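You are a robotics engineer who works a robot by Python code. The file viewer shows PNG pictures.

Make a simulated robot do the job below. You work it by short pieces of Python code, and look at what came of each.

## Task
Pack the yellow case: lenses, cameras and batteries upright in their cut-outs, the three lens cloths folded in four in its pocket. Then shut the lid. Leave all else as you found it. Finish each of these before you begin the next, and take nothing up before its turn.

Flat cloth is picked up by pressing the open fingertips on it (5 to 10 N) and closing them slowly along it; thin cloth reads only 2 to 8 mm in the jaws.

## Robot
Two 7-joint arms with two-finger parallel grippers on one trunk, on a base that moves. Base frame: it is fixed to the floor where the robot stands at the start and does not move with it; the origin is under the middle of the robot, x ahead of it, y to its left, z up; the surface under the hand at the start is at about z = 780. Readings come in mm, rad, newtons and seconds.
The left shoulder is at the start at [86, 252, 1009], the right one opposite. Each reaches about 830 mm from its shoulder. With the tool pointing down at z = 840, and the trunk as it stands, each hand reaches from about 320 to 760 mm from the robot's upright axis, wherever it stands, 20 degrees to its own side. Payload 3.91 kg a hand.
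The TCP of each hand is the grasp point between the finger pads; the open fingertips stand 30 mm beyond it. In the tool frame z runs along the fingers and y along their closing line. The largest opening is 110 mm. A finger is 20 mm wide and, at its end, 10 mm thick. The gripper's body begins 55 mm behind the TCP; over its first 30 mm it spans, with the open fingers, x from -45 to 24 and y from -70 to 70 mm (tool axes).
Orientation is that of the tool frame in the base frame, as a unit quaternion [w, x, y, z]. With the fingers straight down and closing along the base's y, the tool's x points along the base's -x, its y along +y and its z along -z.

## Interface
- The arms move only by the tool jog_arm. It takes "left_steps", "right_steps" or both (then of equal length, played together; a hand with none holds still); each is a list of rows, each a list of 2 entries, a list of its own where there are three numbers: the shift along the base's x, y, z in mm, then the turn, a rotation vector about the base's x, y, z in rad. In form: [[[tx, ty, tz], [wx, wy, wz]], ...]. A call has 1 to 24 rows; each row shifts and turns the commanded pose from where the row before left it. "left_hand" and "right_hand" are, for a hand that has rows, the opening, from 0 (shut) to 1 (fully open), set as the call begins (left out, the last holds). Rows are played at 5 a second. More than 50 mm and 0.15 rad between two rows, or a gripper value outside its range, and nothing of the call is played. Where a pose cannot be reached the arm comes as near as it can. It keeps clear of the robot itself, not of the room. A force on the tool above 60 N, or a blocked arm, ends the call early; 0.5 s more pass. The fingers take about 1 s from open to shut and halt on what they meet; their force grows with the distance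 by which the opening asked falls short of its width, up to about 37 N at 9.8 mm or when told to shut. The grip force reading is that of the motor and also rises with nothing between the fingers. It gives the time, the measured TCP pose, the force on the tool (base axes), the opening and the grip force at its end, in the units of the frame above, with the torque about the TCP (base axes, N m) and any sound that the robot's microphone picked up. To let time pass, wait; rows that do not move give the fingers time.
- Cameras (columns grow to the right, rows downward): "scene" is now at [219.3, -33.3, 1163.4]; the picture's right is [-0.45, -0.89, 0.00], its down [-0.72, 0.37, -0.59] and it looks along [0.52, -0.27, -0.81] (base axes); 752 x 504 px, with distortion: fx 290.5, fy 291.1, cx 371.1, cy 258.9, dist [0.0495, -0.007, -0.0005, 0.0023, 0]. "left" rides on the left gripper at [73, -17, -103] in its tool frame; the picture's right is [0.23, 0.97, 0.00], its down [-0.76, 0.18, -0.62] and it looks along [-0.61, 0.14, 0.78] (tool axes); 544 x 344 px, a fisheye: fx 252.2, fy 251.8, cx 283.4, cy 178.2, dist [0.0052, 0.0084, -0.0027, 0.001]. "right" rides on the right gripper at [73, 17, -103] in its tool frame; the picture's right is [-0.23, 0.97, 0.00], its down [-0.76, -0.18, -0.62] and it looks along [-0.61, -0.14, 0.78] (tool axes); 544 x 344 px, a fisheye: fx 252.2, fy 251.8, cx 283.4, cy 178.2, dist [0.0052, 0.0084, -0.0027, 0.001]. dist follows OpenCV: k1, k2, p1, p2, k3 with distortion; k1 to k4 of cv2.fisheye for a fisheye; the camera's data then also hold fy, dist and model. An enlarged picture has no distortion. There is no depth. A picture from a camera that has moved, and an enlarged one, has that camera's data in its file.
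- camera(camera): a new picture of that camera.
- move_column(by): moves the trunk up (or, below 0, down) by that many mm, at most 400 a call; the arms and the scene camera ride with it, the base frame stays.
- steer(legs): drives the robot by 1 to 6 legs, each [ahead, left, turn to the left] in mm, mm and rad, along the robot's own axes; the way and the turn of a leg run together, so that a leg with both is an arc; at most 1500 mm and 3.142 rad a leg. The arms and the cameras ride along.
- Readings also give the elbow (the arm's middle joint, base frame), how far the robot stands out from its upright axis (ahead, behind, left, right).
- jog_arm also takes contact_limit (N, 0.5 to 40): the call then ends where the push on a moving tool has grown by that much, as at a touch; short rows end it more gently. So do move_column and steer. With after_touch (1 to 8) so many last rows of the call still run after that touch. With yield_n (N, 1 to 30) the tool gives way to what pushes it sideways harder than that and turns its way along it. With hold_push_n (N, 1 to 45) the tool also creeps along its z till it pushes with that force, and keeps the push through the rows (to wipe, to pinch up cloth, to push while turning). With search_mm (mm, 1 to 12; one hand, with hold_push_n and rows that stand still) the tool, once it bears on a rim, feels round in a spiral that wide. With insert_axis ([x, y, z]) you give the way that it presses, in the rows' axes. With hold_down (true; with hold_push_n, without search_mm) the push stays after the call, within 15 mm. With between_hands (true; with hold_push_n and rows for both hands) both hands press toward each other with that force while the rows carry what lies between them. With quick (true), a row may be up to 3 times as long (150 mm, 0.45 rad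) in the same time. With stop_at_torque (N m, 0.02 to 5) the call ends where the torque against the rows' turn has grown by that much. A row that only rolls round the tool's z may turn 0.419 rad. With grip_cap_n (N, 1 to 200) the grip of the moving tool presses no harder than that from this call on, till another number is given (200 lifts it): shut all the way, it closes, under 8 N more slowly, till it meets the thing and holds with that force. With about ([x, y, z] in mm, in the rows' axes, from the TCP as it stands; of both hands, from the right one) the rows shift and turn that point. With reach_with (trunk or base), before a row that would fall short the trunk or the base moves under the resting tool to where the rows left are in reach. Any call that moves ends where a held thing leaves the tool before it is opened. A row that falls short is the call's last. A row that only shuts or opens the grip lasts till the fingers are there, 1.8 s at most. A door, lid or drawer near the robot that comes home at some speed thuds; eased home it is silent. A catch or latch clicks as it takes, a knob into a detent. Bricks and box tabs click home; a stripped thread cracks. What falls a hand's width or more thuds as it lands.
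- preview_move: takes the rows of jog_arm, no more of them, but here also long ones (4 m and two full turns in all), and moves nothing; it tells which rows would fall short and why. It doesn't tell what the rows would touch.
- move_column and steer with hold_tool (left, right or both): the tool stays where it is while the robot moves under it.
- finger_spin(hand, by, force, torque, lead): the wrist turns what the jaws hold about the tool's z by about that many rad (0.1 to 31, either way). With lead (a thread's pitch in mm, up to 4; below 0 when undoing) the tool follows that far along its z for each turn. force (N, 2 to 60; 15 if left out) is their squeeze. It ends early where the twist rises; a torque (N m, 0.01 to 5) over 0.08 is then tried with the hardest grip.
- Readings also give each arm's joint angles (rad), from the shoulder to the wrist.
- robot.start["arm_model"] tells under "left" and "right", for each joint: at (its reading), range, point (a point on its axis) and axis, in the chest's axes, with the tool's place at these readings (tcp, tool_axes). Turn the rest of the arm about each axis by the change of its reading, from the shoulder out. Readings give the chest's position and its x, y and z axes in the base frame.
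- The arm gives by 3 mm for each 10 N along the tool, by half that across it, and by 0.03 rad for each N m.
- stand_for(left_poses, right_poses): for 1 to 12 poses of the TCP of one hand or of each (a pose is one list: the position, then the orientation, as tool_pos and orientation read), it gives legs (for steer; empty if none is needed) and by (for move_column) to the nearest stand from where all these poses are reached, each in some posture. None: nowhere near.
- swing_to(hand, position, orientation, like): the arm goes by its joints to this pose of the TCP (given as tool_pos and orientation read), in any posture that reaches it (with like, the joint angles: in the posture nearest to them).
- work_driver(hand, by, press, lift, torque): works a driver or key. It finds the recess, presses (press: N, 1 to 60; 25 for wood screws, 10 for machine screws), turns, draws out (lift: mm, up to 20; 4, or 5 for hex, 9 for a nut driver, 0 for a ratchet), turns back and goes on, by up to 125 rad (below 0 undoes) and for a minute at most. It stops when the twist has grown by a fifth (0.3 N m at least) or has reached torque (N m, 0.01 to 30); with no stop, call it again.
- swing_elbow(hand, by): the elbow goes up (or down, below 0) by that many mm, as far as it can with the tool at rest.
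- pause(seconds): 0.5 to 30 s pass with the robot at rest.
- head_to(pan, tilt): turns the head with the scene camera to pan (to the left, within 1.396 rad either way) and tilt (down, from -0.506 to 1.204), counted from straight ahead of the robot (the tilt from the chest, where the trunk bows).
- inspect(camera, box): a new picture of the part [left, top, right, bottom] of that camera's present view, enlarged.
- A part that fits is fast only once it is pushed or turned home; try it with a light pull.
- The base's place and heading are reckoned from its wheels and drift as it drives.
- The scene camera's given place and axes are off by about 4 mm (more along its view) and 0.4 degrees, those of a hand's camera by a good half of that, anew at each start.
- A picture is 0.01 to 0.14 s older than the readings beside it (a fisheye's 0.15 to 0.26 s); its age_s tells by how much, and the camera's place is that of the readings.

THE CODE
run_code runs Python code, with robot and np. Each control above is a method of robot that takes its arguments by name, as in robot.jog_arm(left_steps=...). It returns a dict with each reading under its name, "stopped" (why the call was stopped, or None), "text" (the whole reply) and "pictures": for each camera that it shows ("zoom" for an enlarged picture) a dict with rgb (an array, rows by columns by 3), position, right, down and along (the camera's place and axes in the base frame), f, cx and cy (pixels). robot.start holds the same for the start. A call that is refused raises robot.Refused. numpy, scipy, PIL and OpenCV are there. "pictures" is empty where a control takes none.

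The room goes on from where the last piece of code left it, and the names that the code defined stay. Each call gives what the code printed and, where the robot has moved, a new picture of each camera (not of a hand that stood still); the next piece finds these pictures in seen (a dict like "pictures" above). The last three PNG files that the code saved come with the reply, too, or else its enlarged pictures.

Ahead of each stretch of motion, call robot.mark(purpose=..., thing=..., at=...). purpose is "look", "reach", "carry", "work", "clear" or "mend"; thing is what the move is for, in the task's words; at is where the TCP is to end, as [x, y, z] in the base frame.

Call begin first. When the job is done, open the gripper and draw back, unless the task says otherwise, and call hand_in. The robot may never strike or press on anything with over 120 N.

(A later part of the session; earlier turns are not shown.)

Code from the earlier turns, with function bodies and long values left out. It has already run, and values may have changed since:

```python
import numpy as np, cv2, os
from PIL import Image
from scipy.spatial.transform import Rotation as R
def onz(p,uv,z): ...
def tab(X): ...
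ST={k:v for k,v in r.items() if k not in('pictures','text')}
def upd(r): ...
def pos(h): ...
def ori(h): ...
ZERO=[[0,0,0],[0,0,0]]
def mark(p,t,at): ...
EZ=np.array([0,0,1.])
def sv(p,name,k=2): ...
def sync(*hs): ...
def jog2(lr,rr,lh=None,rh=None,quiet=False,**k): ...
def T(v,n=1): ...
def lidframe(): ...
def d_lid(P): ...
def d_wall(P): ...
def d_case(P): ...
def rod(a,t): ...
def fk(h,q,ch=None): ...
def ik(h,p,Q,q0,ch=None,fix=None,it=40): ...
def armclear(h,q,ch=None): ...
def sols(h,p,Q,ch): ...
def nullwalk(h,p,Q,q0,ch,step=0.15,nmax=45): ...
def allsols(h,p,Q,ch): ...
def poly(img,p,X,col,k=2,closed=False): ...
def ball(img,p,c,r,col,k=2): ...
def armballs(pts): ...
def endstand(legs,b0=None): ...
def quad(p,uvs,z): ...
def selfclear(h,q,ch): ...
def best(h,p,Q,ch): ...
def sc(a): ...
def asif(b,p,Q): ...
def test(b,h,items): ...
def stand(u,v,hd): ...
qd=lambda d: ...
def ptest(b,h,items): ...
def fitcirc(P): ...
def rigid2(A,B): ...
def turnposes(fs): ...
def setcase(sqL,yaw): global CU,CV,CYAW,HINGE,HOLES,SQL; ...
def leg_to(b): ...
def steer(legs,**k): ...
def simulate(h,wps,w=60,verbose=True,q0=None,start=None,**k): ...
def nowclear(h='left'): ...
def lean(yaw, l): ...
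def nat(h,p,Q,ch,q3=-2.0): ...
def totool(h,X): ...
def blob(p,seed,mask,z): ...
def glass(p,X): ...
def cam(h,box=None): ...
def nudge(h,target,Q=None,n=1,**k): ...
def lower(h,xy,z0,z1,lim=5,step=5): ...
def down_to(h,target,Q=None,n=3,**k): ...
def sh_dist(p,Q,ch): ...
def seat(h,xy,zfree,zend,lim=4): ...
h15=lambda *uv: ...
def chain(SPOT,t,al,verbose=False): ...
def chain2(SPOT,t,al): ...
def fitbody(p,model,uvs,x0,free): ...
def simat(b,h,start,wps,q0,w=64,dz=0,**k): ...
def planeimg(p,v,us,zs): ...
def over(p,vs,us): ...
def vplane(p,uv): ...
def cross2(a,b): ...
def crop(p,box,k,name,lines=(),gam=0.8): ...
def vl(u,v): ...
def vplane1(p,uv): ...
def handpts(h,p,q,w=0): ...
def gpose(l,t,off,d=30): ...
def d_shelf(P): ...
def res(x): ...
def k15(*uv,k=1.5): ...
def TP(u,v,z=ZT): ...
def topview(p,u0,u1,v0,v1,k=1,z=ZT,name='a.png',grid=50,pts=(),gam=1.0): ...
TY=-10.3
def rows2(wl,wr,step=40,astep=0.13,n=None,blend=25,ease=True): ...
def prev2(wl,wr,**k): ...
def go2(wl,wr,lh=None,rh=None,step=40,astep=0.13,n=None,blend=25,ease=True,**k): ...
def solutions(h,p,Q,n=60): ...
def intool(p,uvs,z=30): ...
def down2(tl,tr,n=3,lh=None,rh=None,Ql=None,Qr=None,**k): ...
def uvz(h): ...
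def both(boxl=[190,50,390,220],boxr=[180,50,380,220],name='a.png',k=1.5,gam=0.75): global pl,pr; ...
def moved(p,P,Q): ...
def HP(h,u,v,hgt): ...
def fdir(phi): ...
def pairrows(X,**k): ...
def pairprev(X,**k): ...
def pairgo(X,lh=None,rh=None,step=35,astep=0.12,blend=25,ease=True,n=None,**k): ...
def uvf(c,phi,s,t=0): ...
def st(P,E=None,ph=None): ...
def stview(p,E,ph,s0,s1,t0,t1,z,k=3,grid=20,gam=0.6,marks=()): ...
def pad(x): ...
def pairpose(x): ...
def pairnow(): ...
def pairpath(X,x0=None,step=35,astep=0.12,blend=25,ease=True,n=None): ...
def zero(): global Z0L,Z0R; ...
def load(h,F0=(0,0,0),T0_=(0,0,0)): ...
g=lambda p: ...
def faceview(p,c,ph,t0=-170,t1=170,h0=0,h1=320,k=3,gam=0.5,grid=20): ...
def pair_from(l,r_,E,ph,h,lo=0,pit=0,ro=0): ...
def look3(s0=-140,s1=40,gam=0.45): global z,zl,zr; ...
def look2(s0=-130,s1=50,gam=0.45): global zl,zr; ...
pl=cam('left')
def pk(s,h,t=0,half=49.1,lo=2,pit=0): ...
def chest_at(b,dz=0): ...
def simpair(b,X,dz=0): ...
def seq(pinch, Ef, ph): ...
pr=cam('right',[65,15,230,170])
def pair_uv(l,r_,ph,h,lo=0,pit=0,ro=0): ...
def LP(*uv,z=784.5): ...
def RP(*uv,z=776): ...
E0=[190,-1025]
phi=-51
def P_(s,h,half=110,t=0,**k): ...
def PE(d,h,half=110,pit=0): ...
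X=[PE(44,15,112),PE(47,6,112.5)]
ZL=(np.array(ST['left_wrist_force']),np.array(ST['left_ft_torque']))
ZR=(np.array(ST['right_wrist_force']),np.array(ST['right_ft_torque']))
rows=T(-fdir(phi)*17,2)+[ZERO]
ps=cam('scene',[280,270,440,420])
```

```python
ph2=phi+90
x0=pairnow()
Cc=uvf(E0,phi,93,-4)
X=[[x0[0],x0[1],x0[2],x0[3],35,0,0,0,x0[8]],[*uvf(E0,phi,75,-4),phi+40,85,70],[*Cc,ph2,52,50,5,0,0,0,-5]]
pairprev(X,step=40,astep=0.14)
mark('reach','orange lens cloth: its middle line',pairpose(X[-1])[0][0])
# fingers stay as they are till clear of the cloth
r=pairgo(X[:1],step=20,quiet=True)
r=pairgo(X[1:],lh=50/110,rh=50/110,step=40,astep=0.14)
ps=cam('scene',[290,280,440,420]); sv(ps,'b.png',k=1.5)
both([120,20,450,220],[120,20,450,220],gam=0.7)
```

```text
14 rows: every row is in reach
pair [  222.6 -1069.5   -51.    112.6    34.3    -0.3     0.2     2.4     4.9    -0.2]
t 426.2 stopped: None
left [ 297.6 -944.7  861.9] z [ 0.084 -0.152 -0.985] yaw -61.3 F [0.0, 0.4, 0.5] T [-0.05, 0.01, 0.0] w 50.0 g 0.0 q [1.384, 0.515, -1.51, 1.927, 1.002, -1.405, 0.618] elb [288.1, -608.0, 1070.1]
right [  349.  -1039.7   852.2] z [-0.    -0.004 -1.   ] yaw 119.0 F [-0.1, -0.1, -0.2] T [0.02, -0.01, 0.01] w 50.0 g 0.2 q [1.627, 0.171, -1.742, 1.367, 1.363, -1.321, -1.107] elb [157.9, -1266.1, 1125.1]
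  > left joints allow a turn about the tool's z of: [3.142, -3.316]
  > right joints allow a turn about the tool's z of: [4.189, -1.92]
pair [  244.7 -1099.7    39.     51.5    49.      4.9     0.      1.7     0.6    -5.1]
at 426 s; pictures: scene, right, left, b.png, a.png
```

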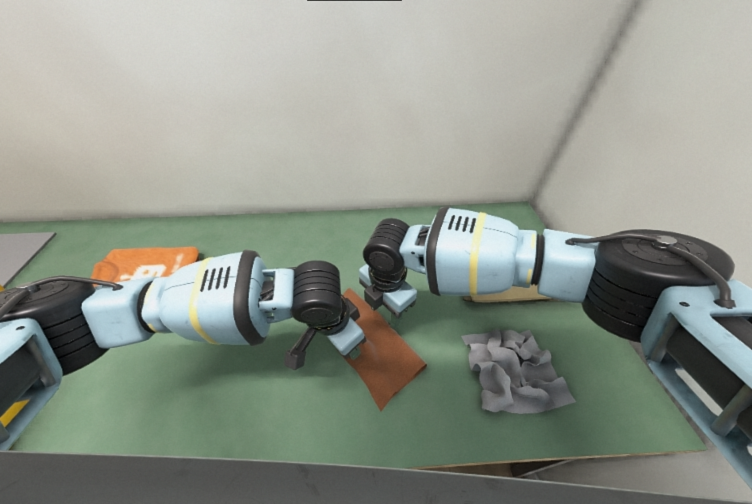

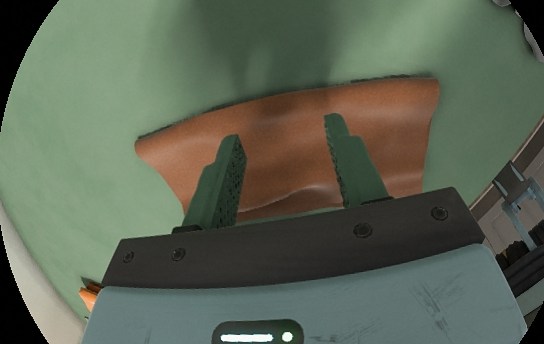

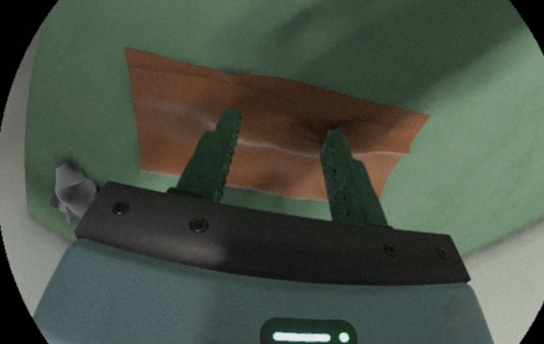

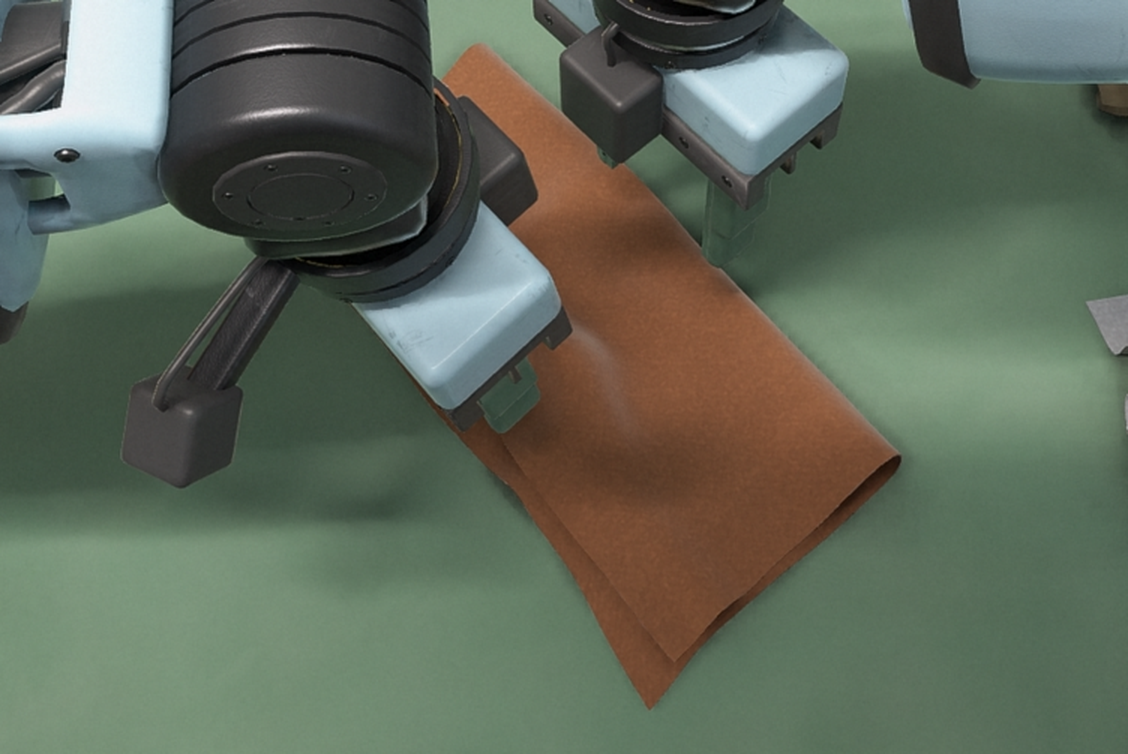

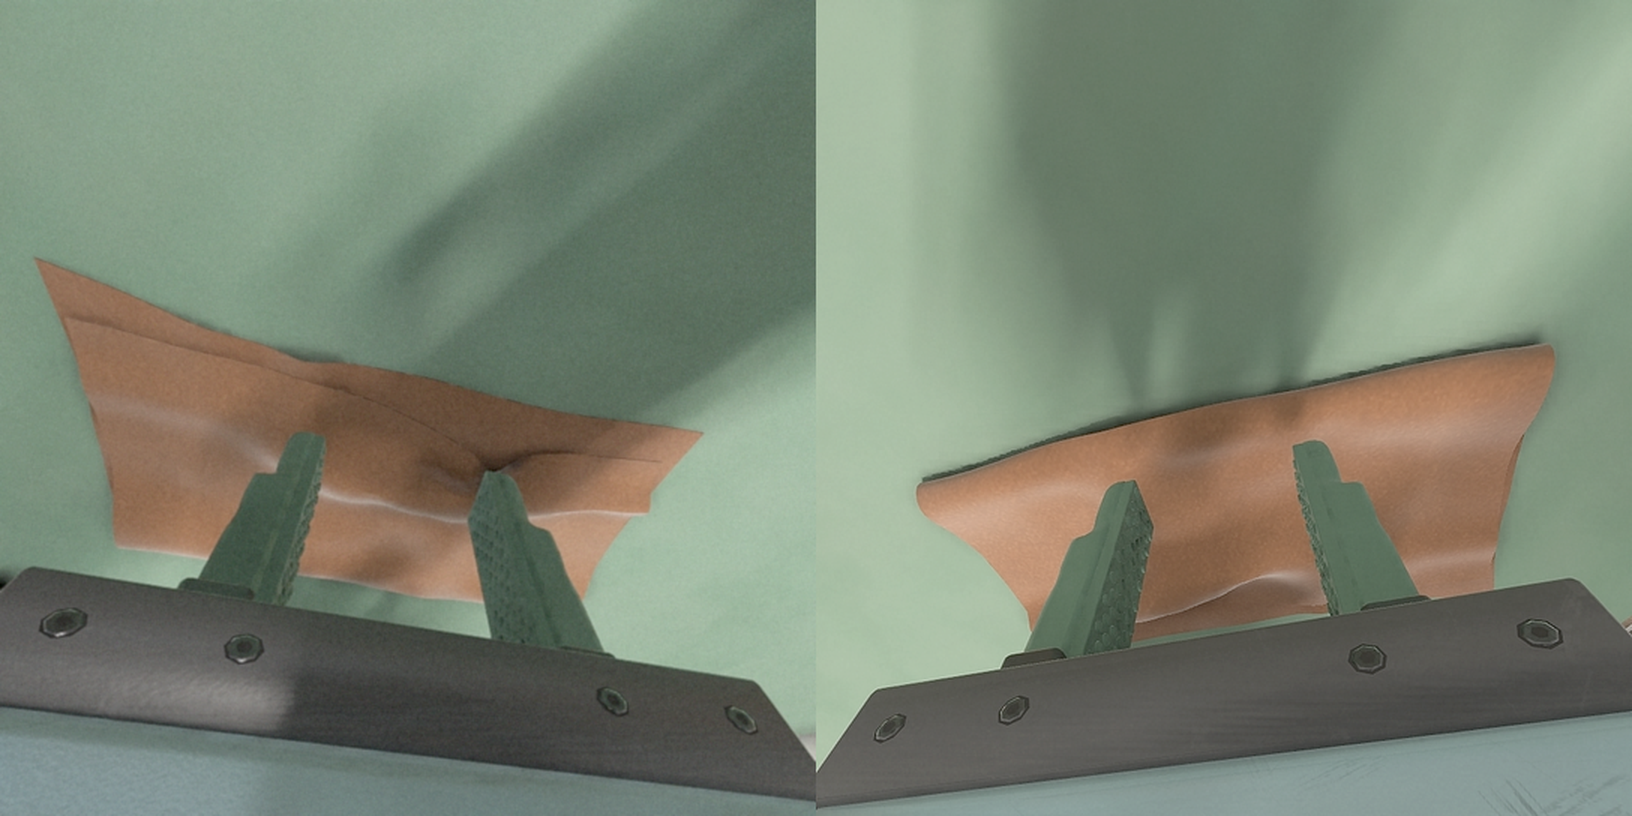

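```python
print('left: corners',st(onz(pl,k15((35,258),(703,433)),783)),'top corners',st(onz(pl,k15((66,317),(660,461)),784)))
print('lower edge',st(onz(pl,k15((220,330),(270,350),(330,363),(390,372),(450,384),(520,403)),783)))
print('top edge',st(onz(pl,k15((220,357),(270,370),(330,388),(390,408),(430,430),(470,455)),785)))
print('right: fold',st(onz(pr,k15(*[(x-816,y) for x,y in[(917,486),(1060,440),(1130,424),(1200,408),(1290,392),(1380,374),(1553,346)]]),780)))
print(st(pos('left')+ori('left').apply([0,0,30])),st(pos('right')+ori('right').apply([0,0,30])))
pl2=cam('left',[200,50,400,180]); a=stview(pl2,E0,phi,10,100,-90,90,783.5,k=5,grid=10,gam=0.7); Image.fromarray(a).save('b.png')
```

```text
left: corners [[  20.1 -135.2]
 [  23.6  117.1]] top corners [[  37.3 -130.5]
 [  39.6  108.2]]
lower edge [[ 29.1 -76.9]
 [ 32.1 -59.1]
 [ 31.6 -36.8]
 [ 29.5 -14. ]
 [ 28.6   9.6]
 [ 29.4  38.9]]
top edge [[ 38.3 -77. ]
 [ 38.8 -58.6]
 [ 40.5 -35.6]
 [ 43.1 -11.1]
 [ 48.8   7.1]
 [ 56.4  27.3]]
right: fold [[ 151.8  128.9]
 [ 157.4   58.4]
 [ 157.3   28.1]
 [ 157.3   -0.9]
 [ 155.5  -36.2]
 [ 154.6  -69.9]
 [ 150.5 -131.1]]
[[41.  -4.2]] [[144.   -4.8]]
at 426 s; pictures: b.png
```

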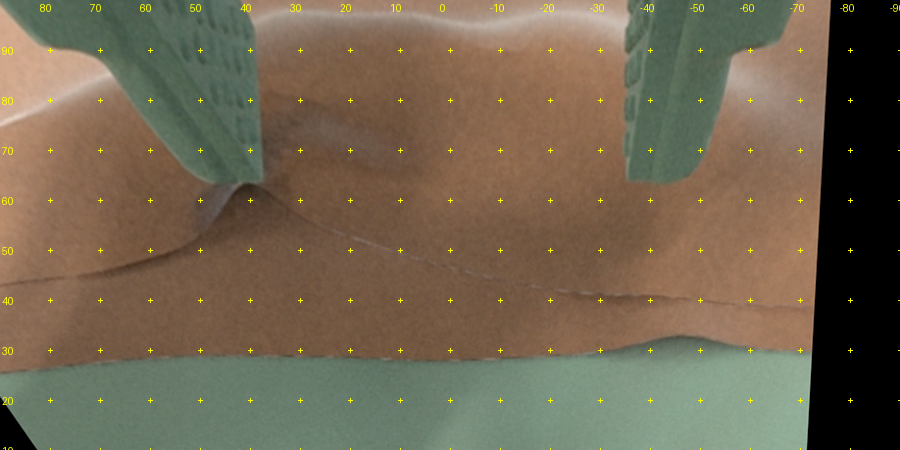

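```python
def mid_pose(l,r_,h,lo=5,ro=-5):
    return pair_uv(uvf(E0,phi,*l),uvf(E0,phi,*r_),ph2,h,lo,0,ro)
sync()
x2=mid_pose((45,-9),(143,-2),7); print(np.round(x2,1))
mark('reach','orange lens cloth: its middle line',pairpose(x2)[0][0])
r=pairgo([x2],step=18,quiet=True)
ZL=(np.array(ST['left_wrist_force']),np.array(ST['left_ft_torque'])); ZR=(np.array(ST['right_wrist_force']),np.array(ST['right_ft_torque']))
print(ZL,ZR)
mark('work','orange lens cloth: pinch the middle line',pairpose(x2)[0][0]-EZ*7)
r=jog2([ZERO]*6,[ZERO]*6,hold_push_n=8)
load('left',*ZL); load('right',*ZR)
both([180,60,400,210],[170,60,390,210],gam=0.65)
```

```text
[  244.9 -1101.5    39.     49.      7.      5.      0.      0.     -7.     -5. ]
pair [  245.1 -1101.4    38.8    49.4     6.6     5.1    -0.1    -0.1    -7.2    -5. ]
(array([0.1, 0.7, 0.9]), array([-0.07,  0.02, -0.01])) (array([-0.1, -0.2,  0.2]), array([ 0.03, -0.01,  0.02]))
t 428.9 stopped: None
left [ 295.7 -951.1  812.6] z [ 0.082 -0.155 -0.985] yaw -61.5 F [0.7, 2.2, 8.8] T [-0.06, 0.11, -0.02] w 50.0 g 0.0 q [1.306, 0.476, -1.55, 1.82, 0.925, -1.319, 0.585] elb [277.0, -617.0, 1047.2]
right [  351.3 -1038.    804.8] z [ 0.001  0.002 -1.   ] yaw 118.7 F [-0.3, -0.9, 8.0] T [-0.08, 0.06, 0.0] w 50.0 g 0.1 q [1.553, 0.127, -1.784, 1.248, 1.333, -1.236, -1.15] elb [155.1, -1250.9, 1101.0]
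  > left joints allow a turn about the tool's z of: [2.967, -2.618]
  > right joints allow a turn about the tool's z of: [4.712, -1.745]
left push 8.0 centre of load in tool x,y 7.9 -14.0 uvz [  208.6 -1062.1   812.6] w 50.0 g 0.0
right push 7.8 centre of load in tool x,y 6.1 12.7 uvz [  278.8 -1137.7   804.8] w 50.0 g 0.1
at 429 s; pictures: scene, right, left, a.png
```

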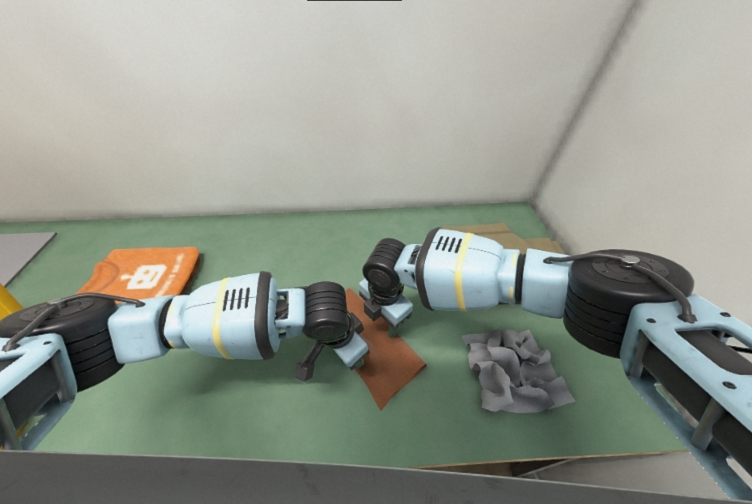

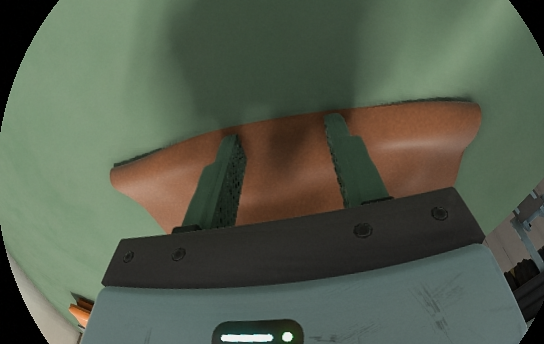

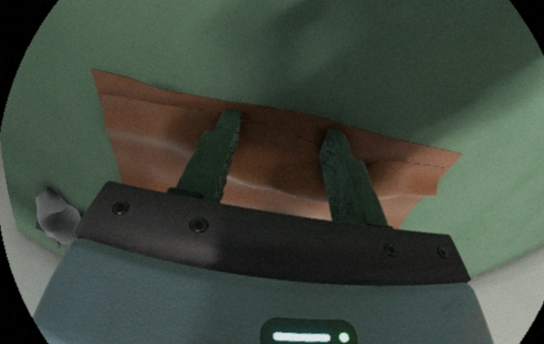

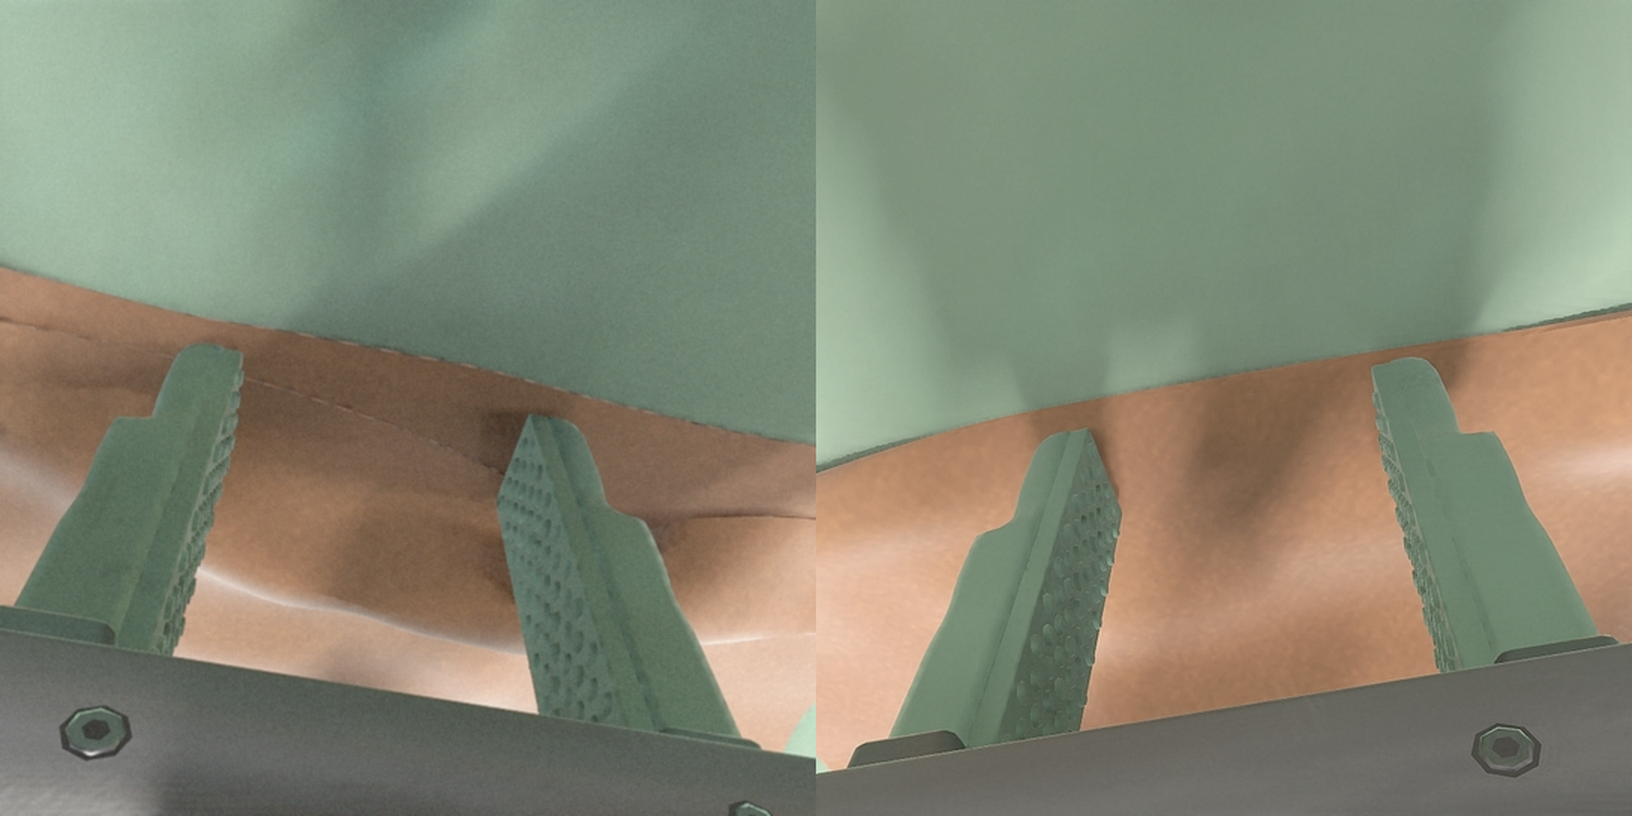

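```python
r=jog2([ZERO]*5,[ZERO]*5,lh=0,rh=0,hold_push_n=8,grip_cap_n=7.5)
ps=cam('scene',[290,280,440,420]); sv(ps,'b.png',k=1.2)
both([180,60,400,210],[170,60,390,210],gam=0.65)
```

```text
t 433.6 stopped: None
left [ 295.4 -951.9  812.5] z [ 0.084 -0.159 -0.984] yaw -61.5 F [-0.7, 0.2, 6.5] T [-0.08, 0.02, 0.0] w 10.5 g 4.9 q [1.302, 0.476, -1.546, 1.822, 0.918, -1.318, 0.585] elb [277.1, -616.9, 1046.0]
right [  351.1 -1037.3   804.6] z [ 0.002  0.003 -1.   ] yaw 118.5 F [-0.6, -0.5, 8.6] T [-0.04, 0.07, 0.0] w 6.0 g 9.8 q [1.55, 0.127, -1.778, 1.25, 1.33, -1.239, -1.145] elb [154.0, -1250.8, 1100.0]
  > left joints allow a turn about the tool's z of: [2.967, -2.618]
  > right joints allow a turn about the tool's z of: [4.712, -1.745]
at 434 s; pictures: scene, right, left, b.png, a.png
```

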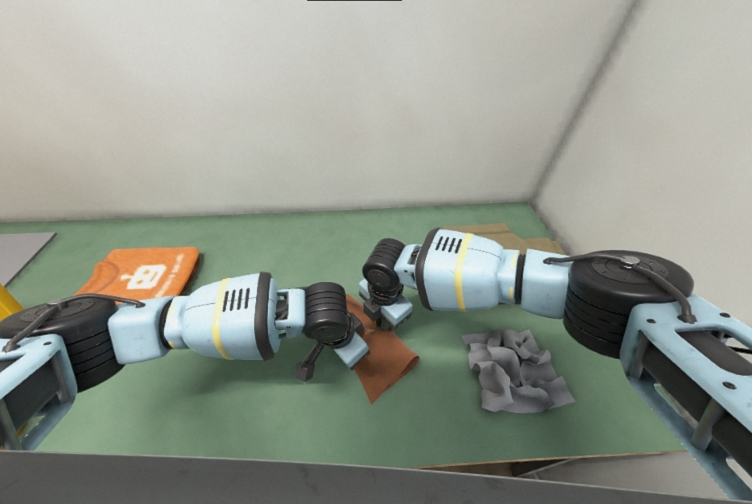

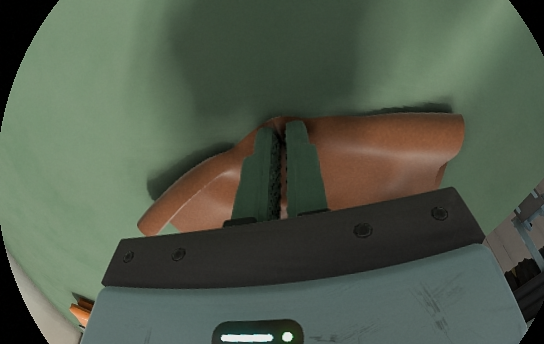

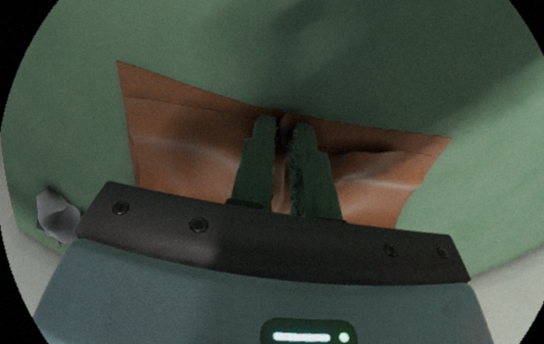

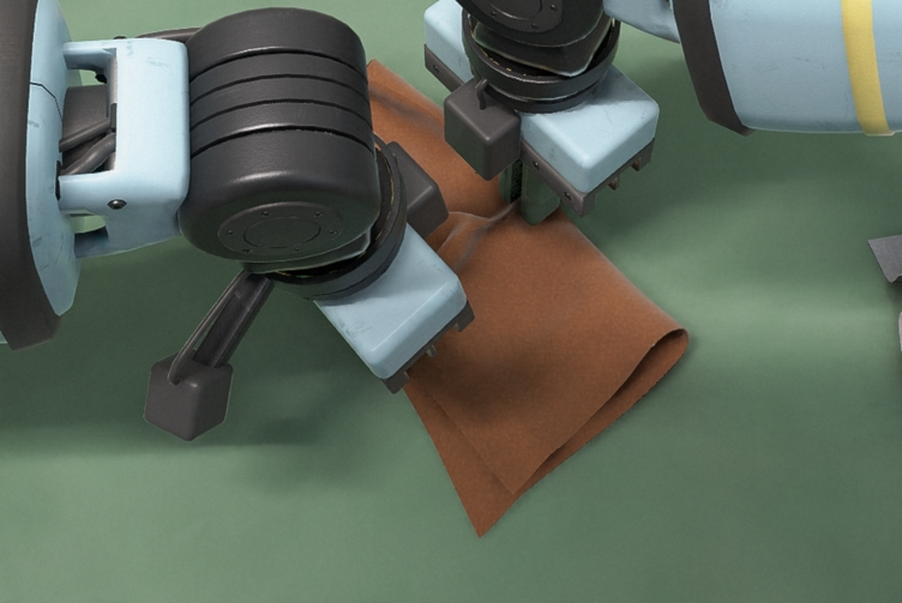

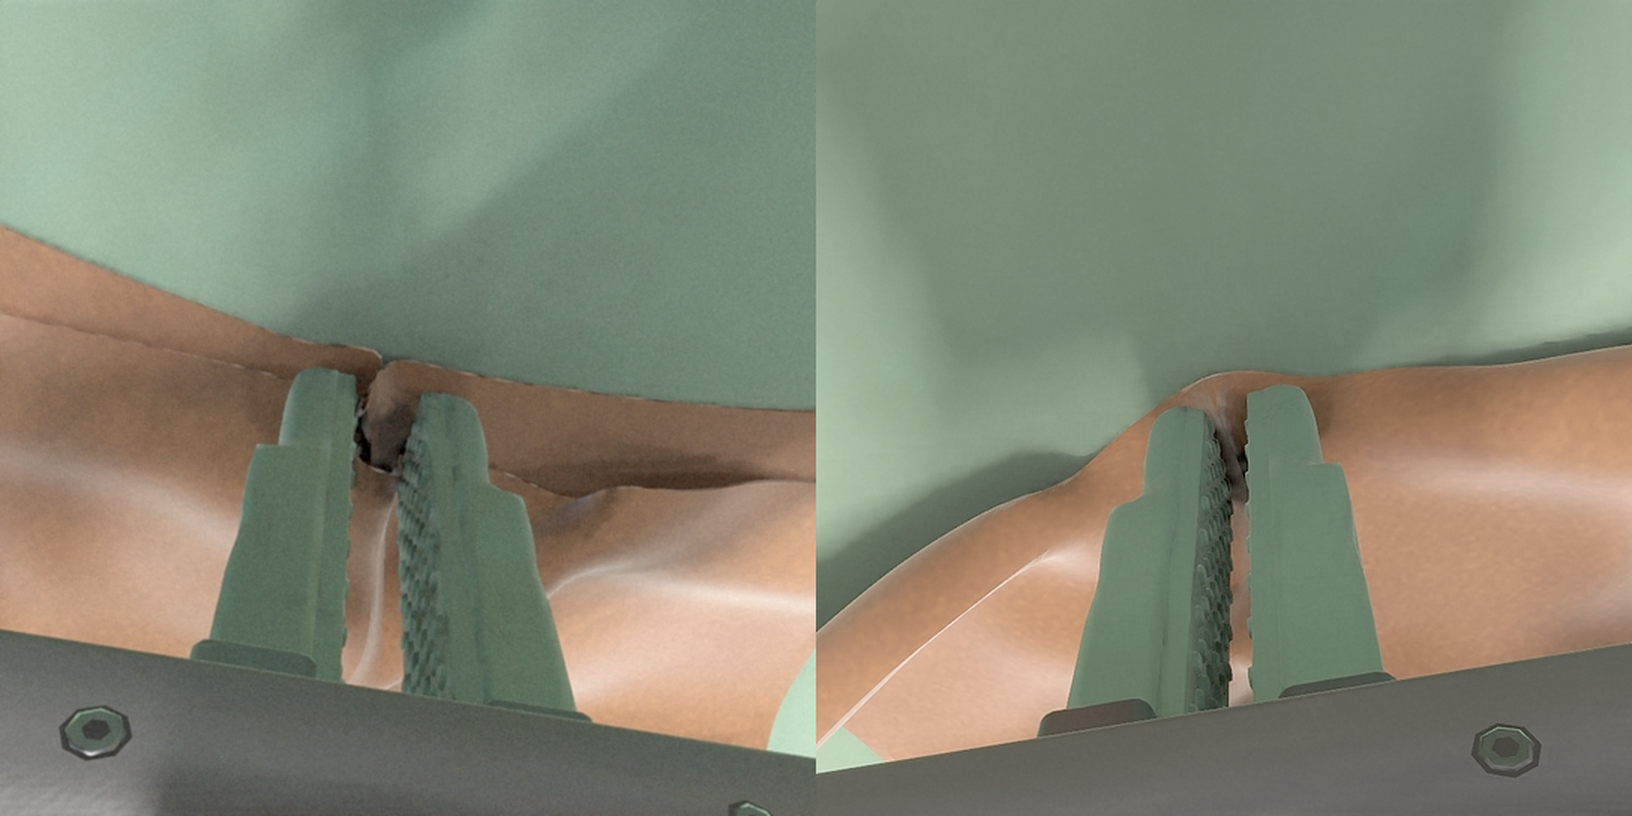

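```python
r=jog2([ZERO]*2,[ZERO]*2,lh=0,rh=0,hold_push_n=6,grip_cap_n=25)
ps=cam('scene',[290,280,440,420]); sv(ps,'b.png',k=1.2)
both([120,40,450,230],[120,40,450,240],gam=0.65)
```

```text
t 434.5 stopped: None
left [ 295.1 -952.3  812.5] z [ 0.088 -0.152 -0.984] yaw -61.3 F [-2.4, 0.0, 6.0] T [-0.07, 0.03, 0.01] w 2.2 g 36.7 q [1.304, 0.473, -1.546, 1.822, 0.916, -1.326, 0.593] elb [277.1, -618.1, 1046.0]
right [  351.1 -1037.5   804.6] z [ 0.001  0.006 -1.   ] yaw 118.4 F [-2.0, 0.1, 6.1] T [-0.03, 0.06, 0.0] w 5.0 g 21.0 q [1.55, 0.127, -1.777, 1.248, 1.332, -1.237, -1.147] elb [154.0, -1250.8, 1100.0]
  > left joints allow a turn about the tool's z of: [2.967, -2.618]
  > right joints allow a turn about the tool's z of: [4.712, -1.745]
at 435 s; pictures: scene, left, b.png, a.png
```

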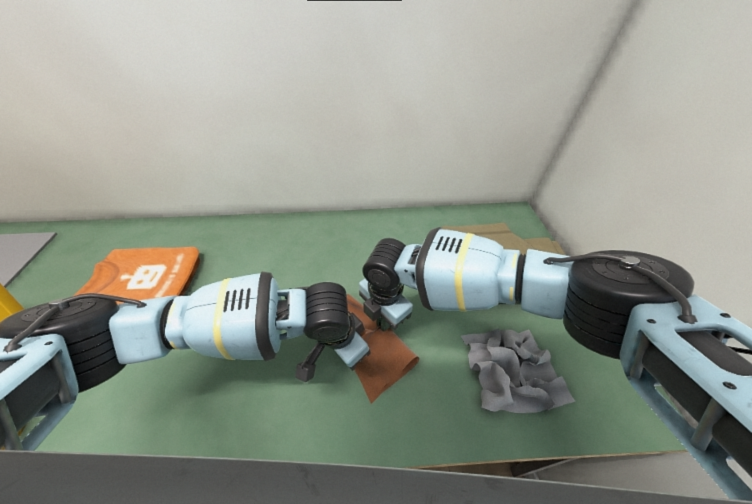

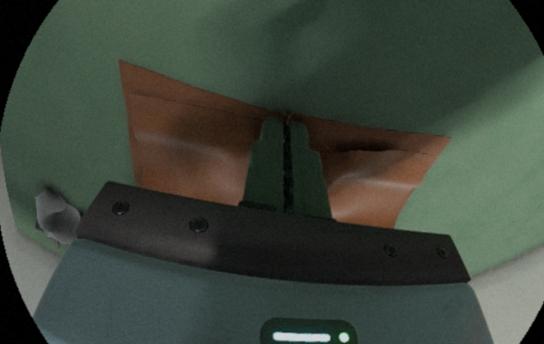

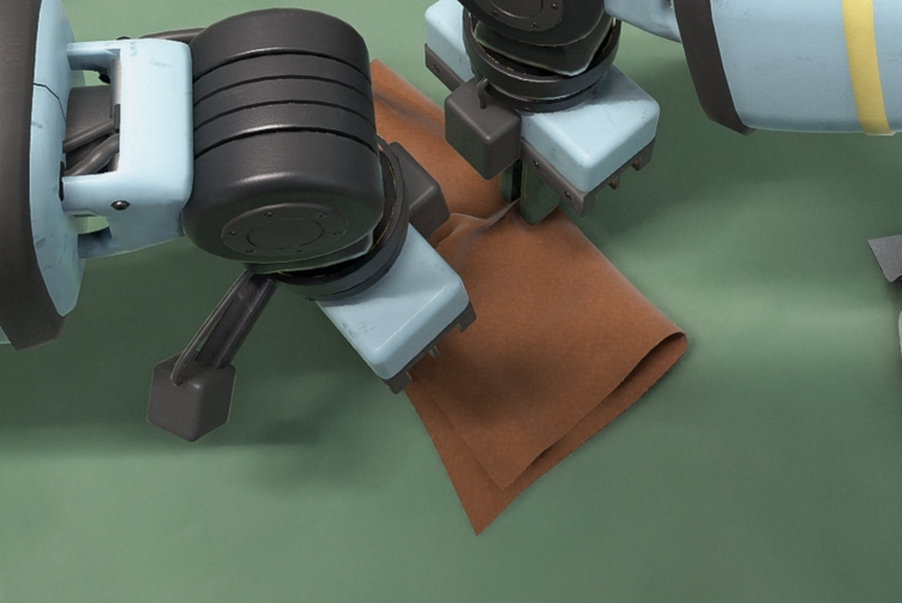

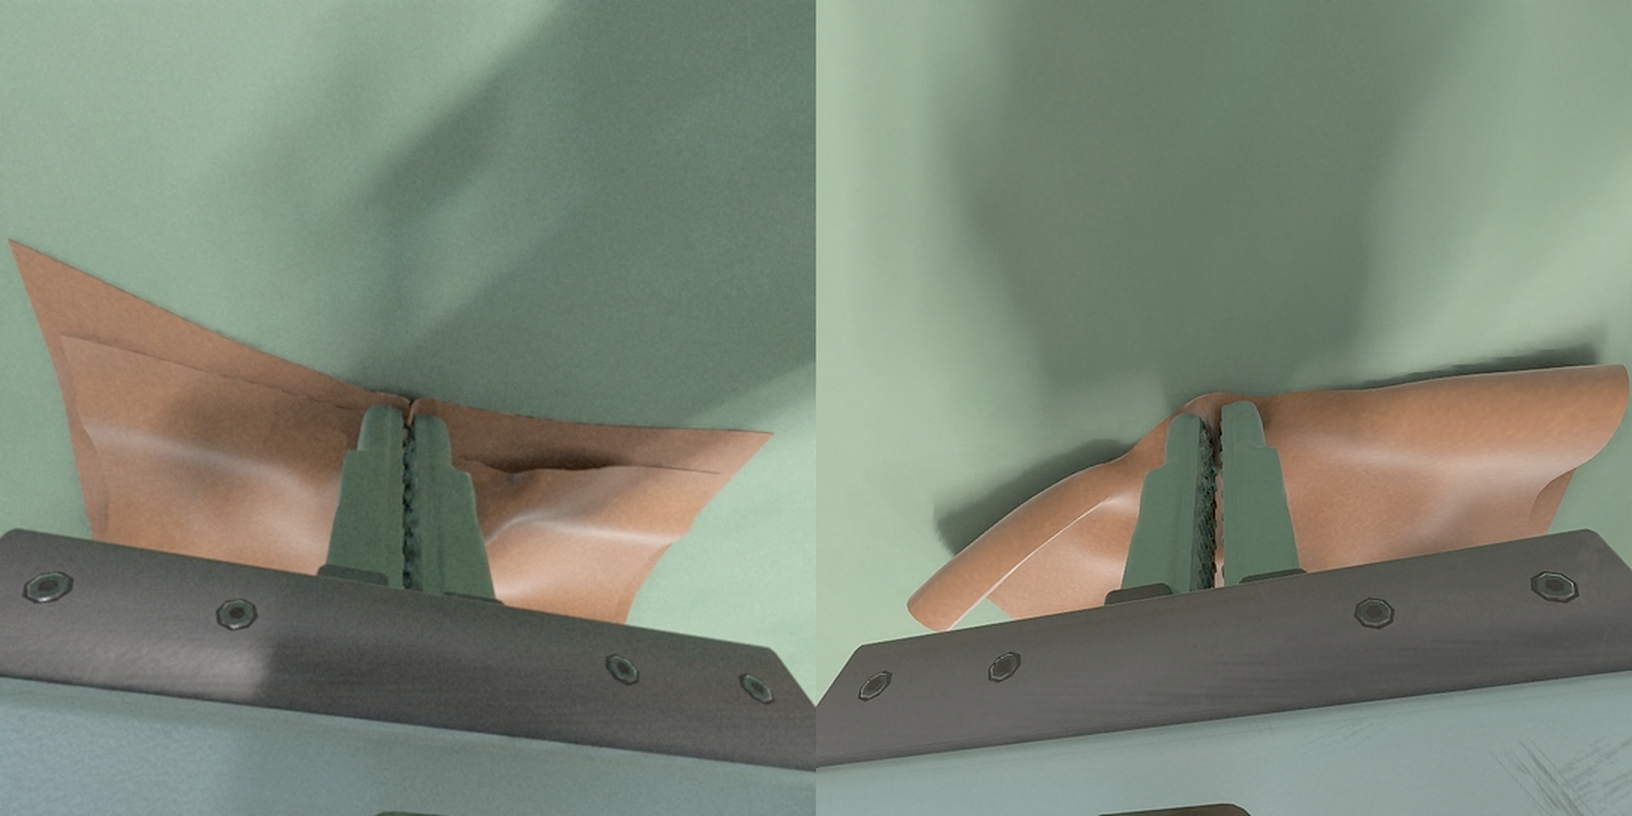

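```python
x0=pairnow(); print(x0.round(1))
X=[[x0[0],x0[1],x0[2],x0[3],60,5,0,0,x0[8],-5],[x0[0]-15,x0[1]+3,28,49.8,130,4,0,0,-3,-3],[178,-1083,-1.5,50,190,3,0,0,0,0]]
pairprev(X,step=35)
mark('carry','orange lens cloth: second fold, lift',pairpose(X[-1])[0][0])
r=pairgo(X,step=35,astep=0.12)
ps=cam('scene',[290,260,440,420]); sv(ps,'b.png',k=1.5)
both([170,20,400,220],[170,20,400,220],gam=0.65)
```

```text
[  245.1 -1102.2    39.     48.1     0.5     5.2    -0.2    -0.1    -8.2    -4.9]
10 rows: every row is in reach
t 437.1 stopped: None
left [ 273.9 -915.  1000. ] z [-0.012 -0.051 -0.999] yaw -101.7 F [-0.4, -0.5, 0.3] T [-0.08, -0.02, 0.02] w 2.5 g 23.4 q [1.641, 0.557, -1.386, 2.101, 1.426, -1.669, 0.014] elb [313.1, -602.1, 1148.0]
right [  251.7 -1016.8   991.1] z [ 0.006  0.046 -0.999] yaw 78.6 F [0.0, 0.9, -0.1] T [0.05, -0.05, 0.03] w 2.0 g 22.3 q [1.789, 0.326, -1.573, 1.923, 1.485, -1.524, -0.049] elb [146.1, -1316.0, 1184.0]
  > left joints allow a turn about the tool's z of: [2.967, -2.967]
  > right joints allow a turn about the tool's z of: [2.967, -2.967]
pair [  178.8 -1082.7    -1.4    50.6   187.3     2.8     0.1     0.4     1.2    -0.2]
at 438 s; pictures: scene, right, left, b.png, a.png
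```

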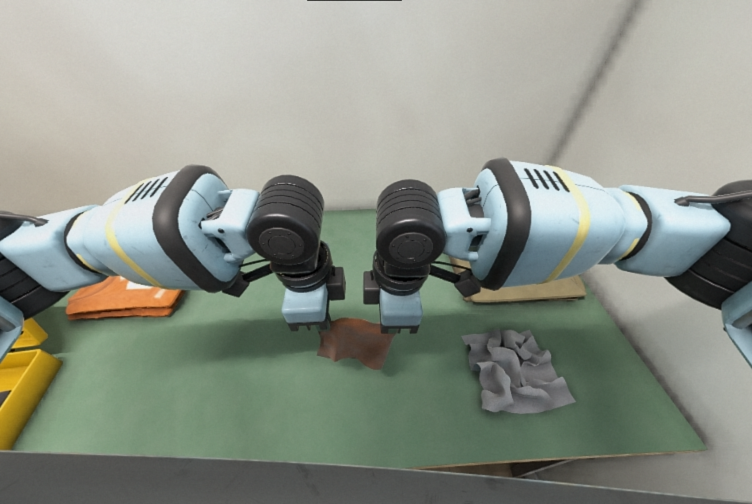

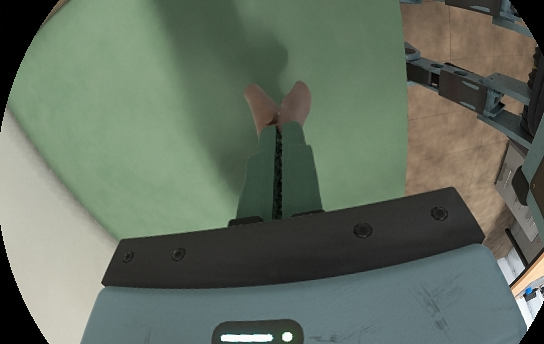

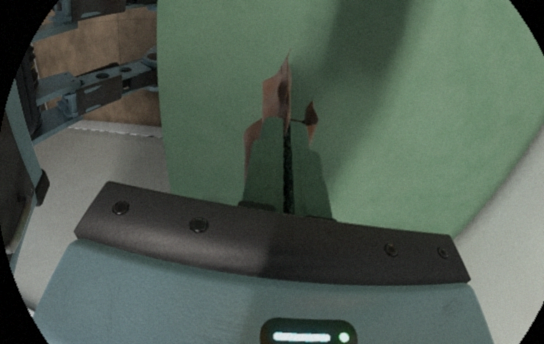

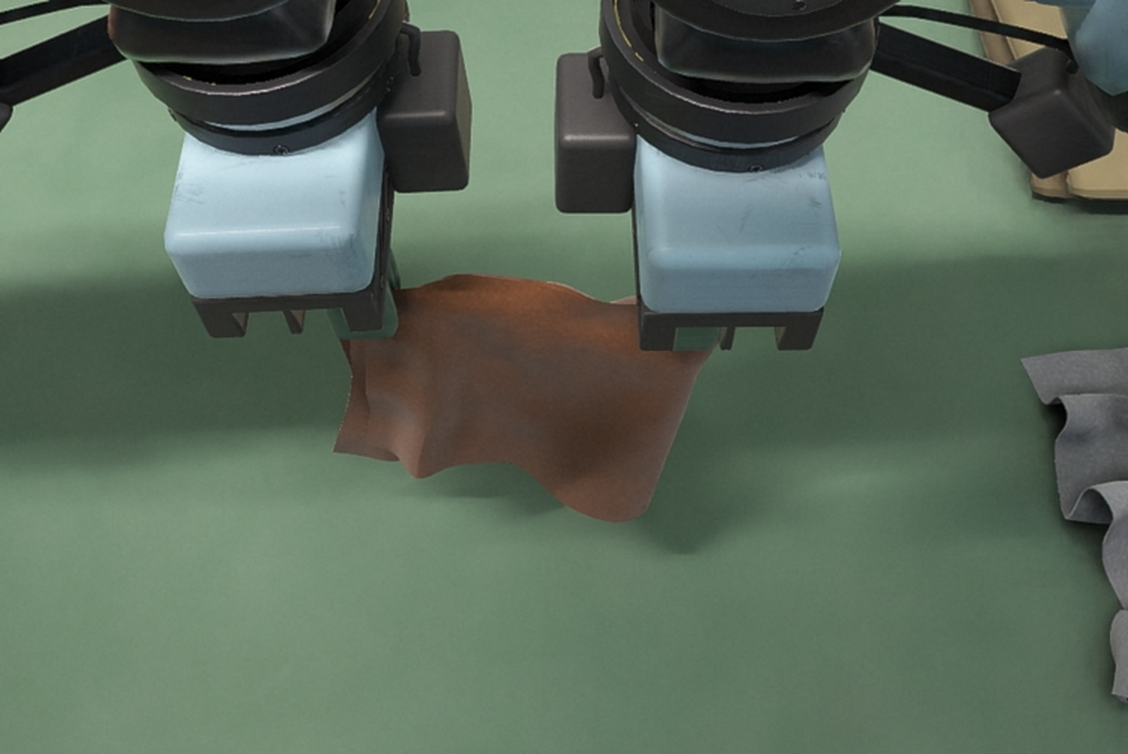

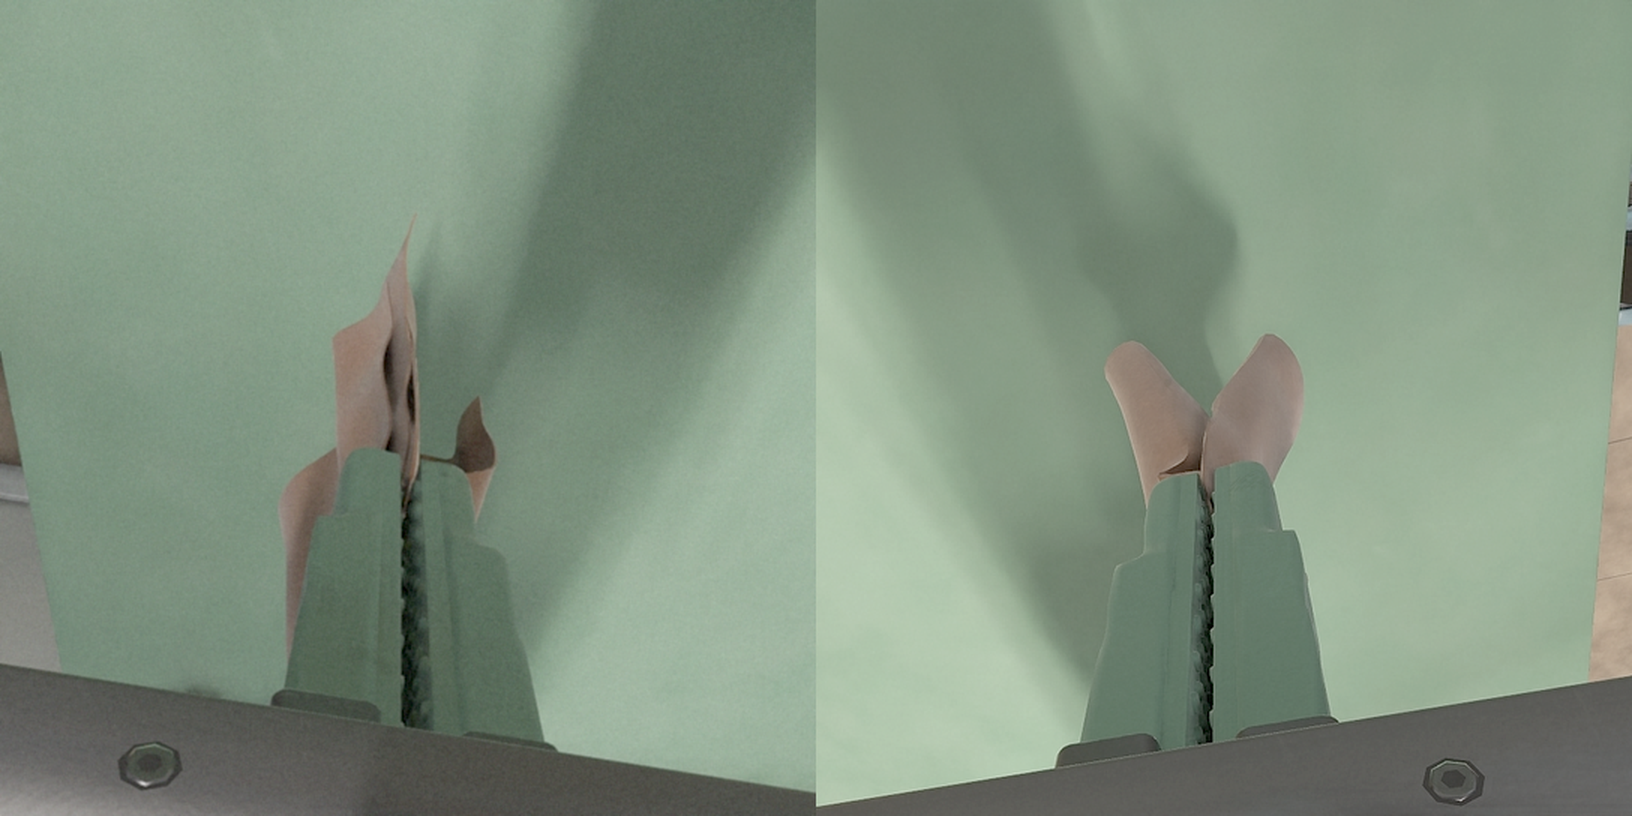

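```python
def legs_via(*bs):
    sav=ST['robot x, y, heading']; L=[]
    for b in bs:
        L.append(leg_to(b)); ST['robot x, y, heading']=list(b)
    ST['robot x, y, heading']=sav; return L
L=legs_via(stand(-385,-425,TY)); print(L)
# path check of the single arc
x,y,a=ST['robot x, y, heading']; l=L[0]
for fr in (0.25,0.5,0.75,1):
    t=l[2]*fr; s_,c_=np.sin(t)/t,(1-np.cos(t))/t; d=np.array([[s_,-c_],[c_,s_]])@(np.array(l[:2])*fr)
    bb=np.r_[np.array([x,y])+R.from_rotvec([0,0,a]).apply([*d,0])[:2],a+t]
    print(tab(bb[None,:2]).round(),np.round(armclear('left',np.array(ST['left_joint angles']),chest_at(bb))))
mark('carry','orange lens cloth into the pocket',TP(-5,-340,1000))
r=steer(L)
print(pairnow().round(1))
ps=cam('scene',[190,270,430,400]); sv(ps,'b.png',k=1.5)
both([150,20,420,230],[150,20,420,230],gam=0.7)
```

```text
[[-213.08969695946882, 653.8399825824155, 0.09523108704458408]]
[[-243. -921.]] [152. 520.]
[[-286. -754.]] [178. 383.]
[[-334. -589.]] [216. 293.]
[[-385. -425.]] [253. 288.]
t 444.6 stopped: None
left [ 211.5 -166.3  999.6] z [-0.008 -0.053 -0.999] yaw -95.4 F [-0.5, -0.8, 0.5] T [-0.1, -0.04, 0.01] w 2.5 g 22.5 q [1.639, 0.559, -1.386, 2.103, 1.426, -1.667, 0.016] elb [216.9, 149.9, 1148.0]
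right [ 201.1 -270.8  991.3] z [ 0.002  0.048 -0.999] yaw 84.7 F [0.1, 1.4, 0.1] T [0.04, -0.01, 0.02] w 2.0 g 22.2 q [1.787, 0.328, -1.573, 1.923, 1.485, -1.522, -0.049] elb [128.0, -580.1, 1184.0]
base [-175.5, -192.5, -0.168] uv [-391. -400.] chest [-155.0, -196.9, 1218.7]
[ -10.4 -357.5    4.9   51.   187.2    2.9    0.2   -0.2    0.6   -0.2]
at 445 s; pictures: scene, right, left, b.png, a.png
```

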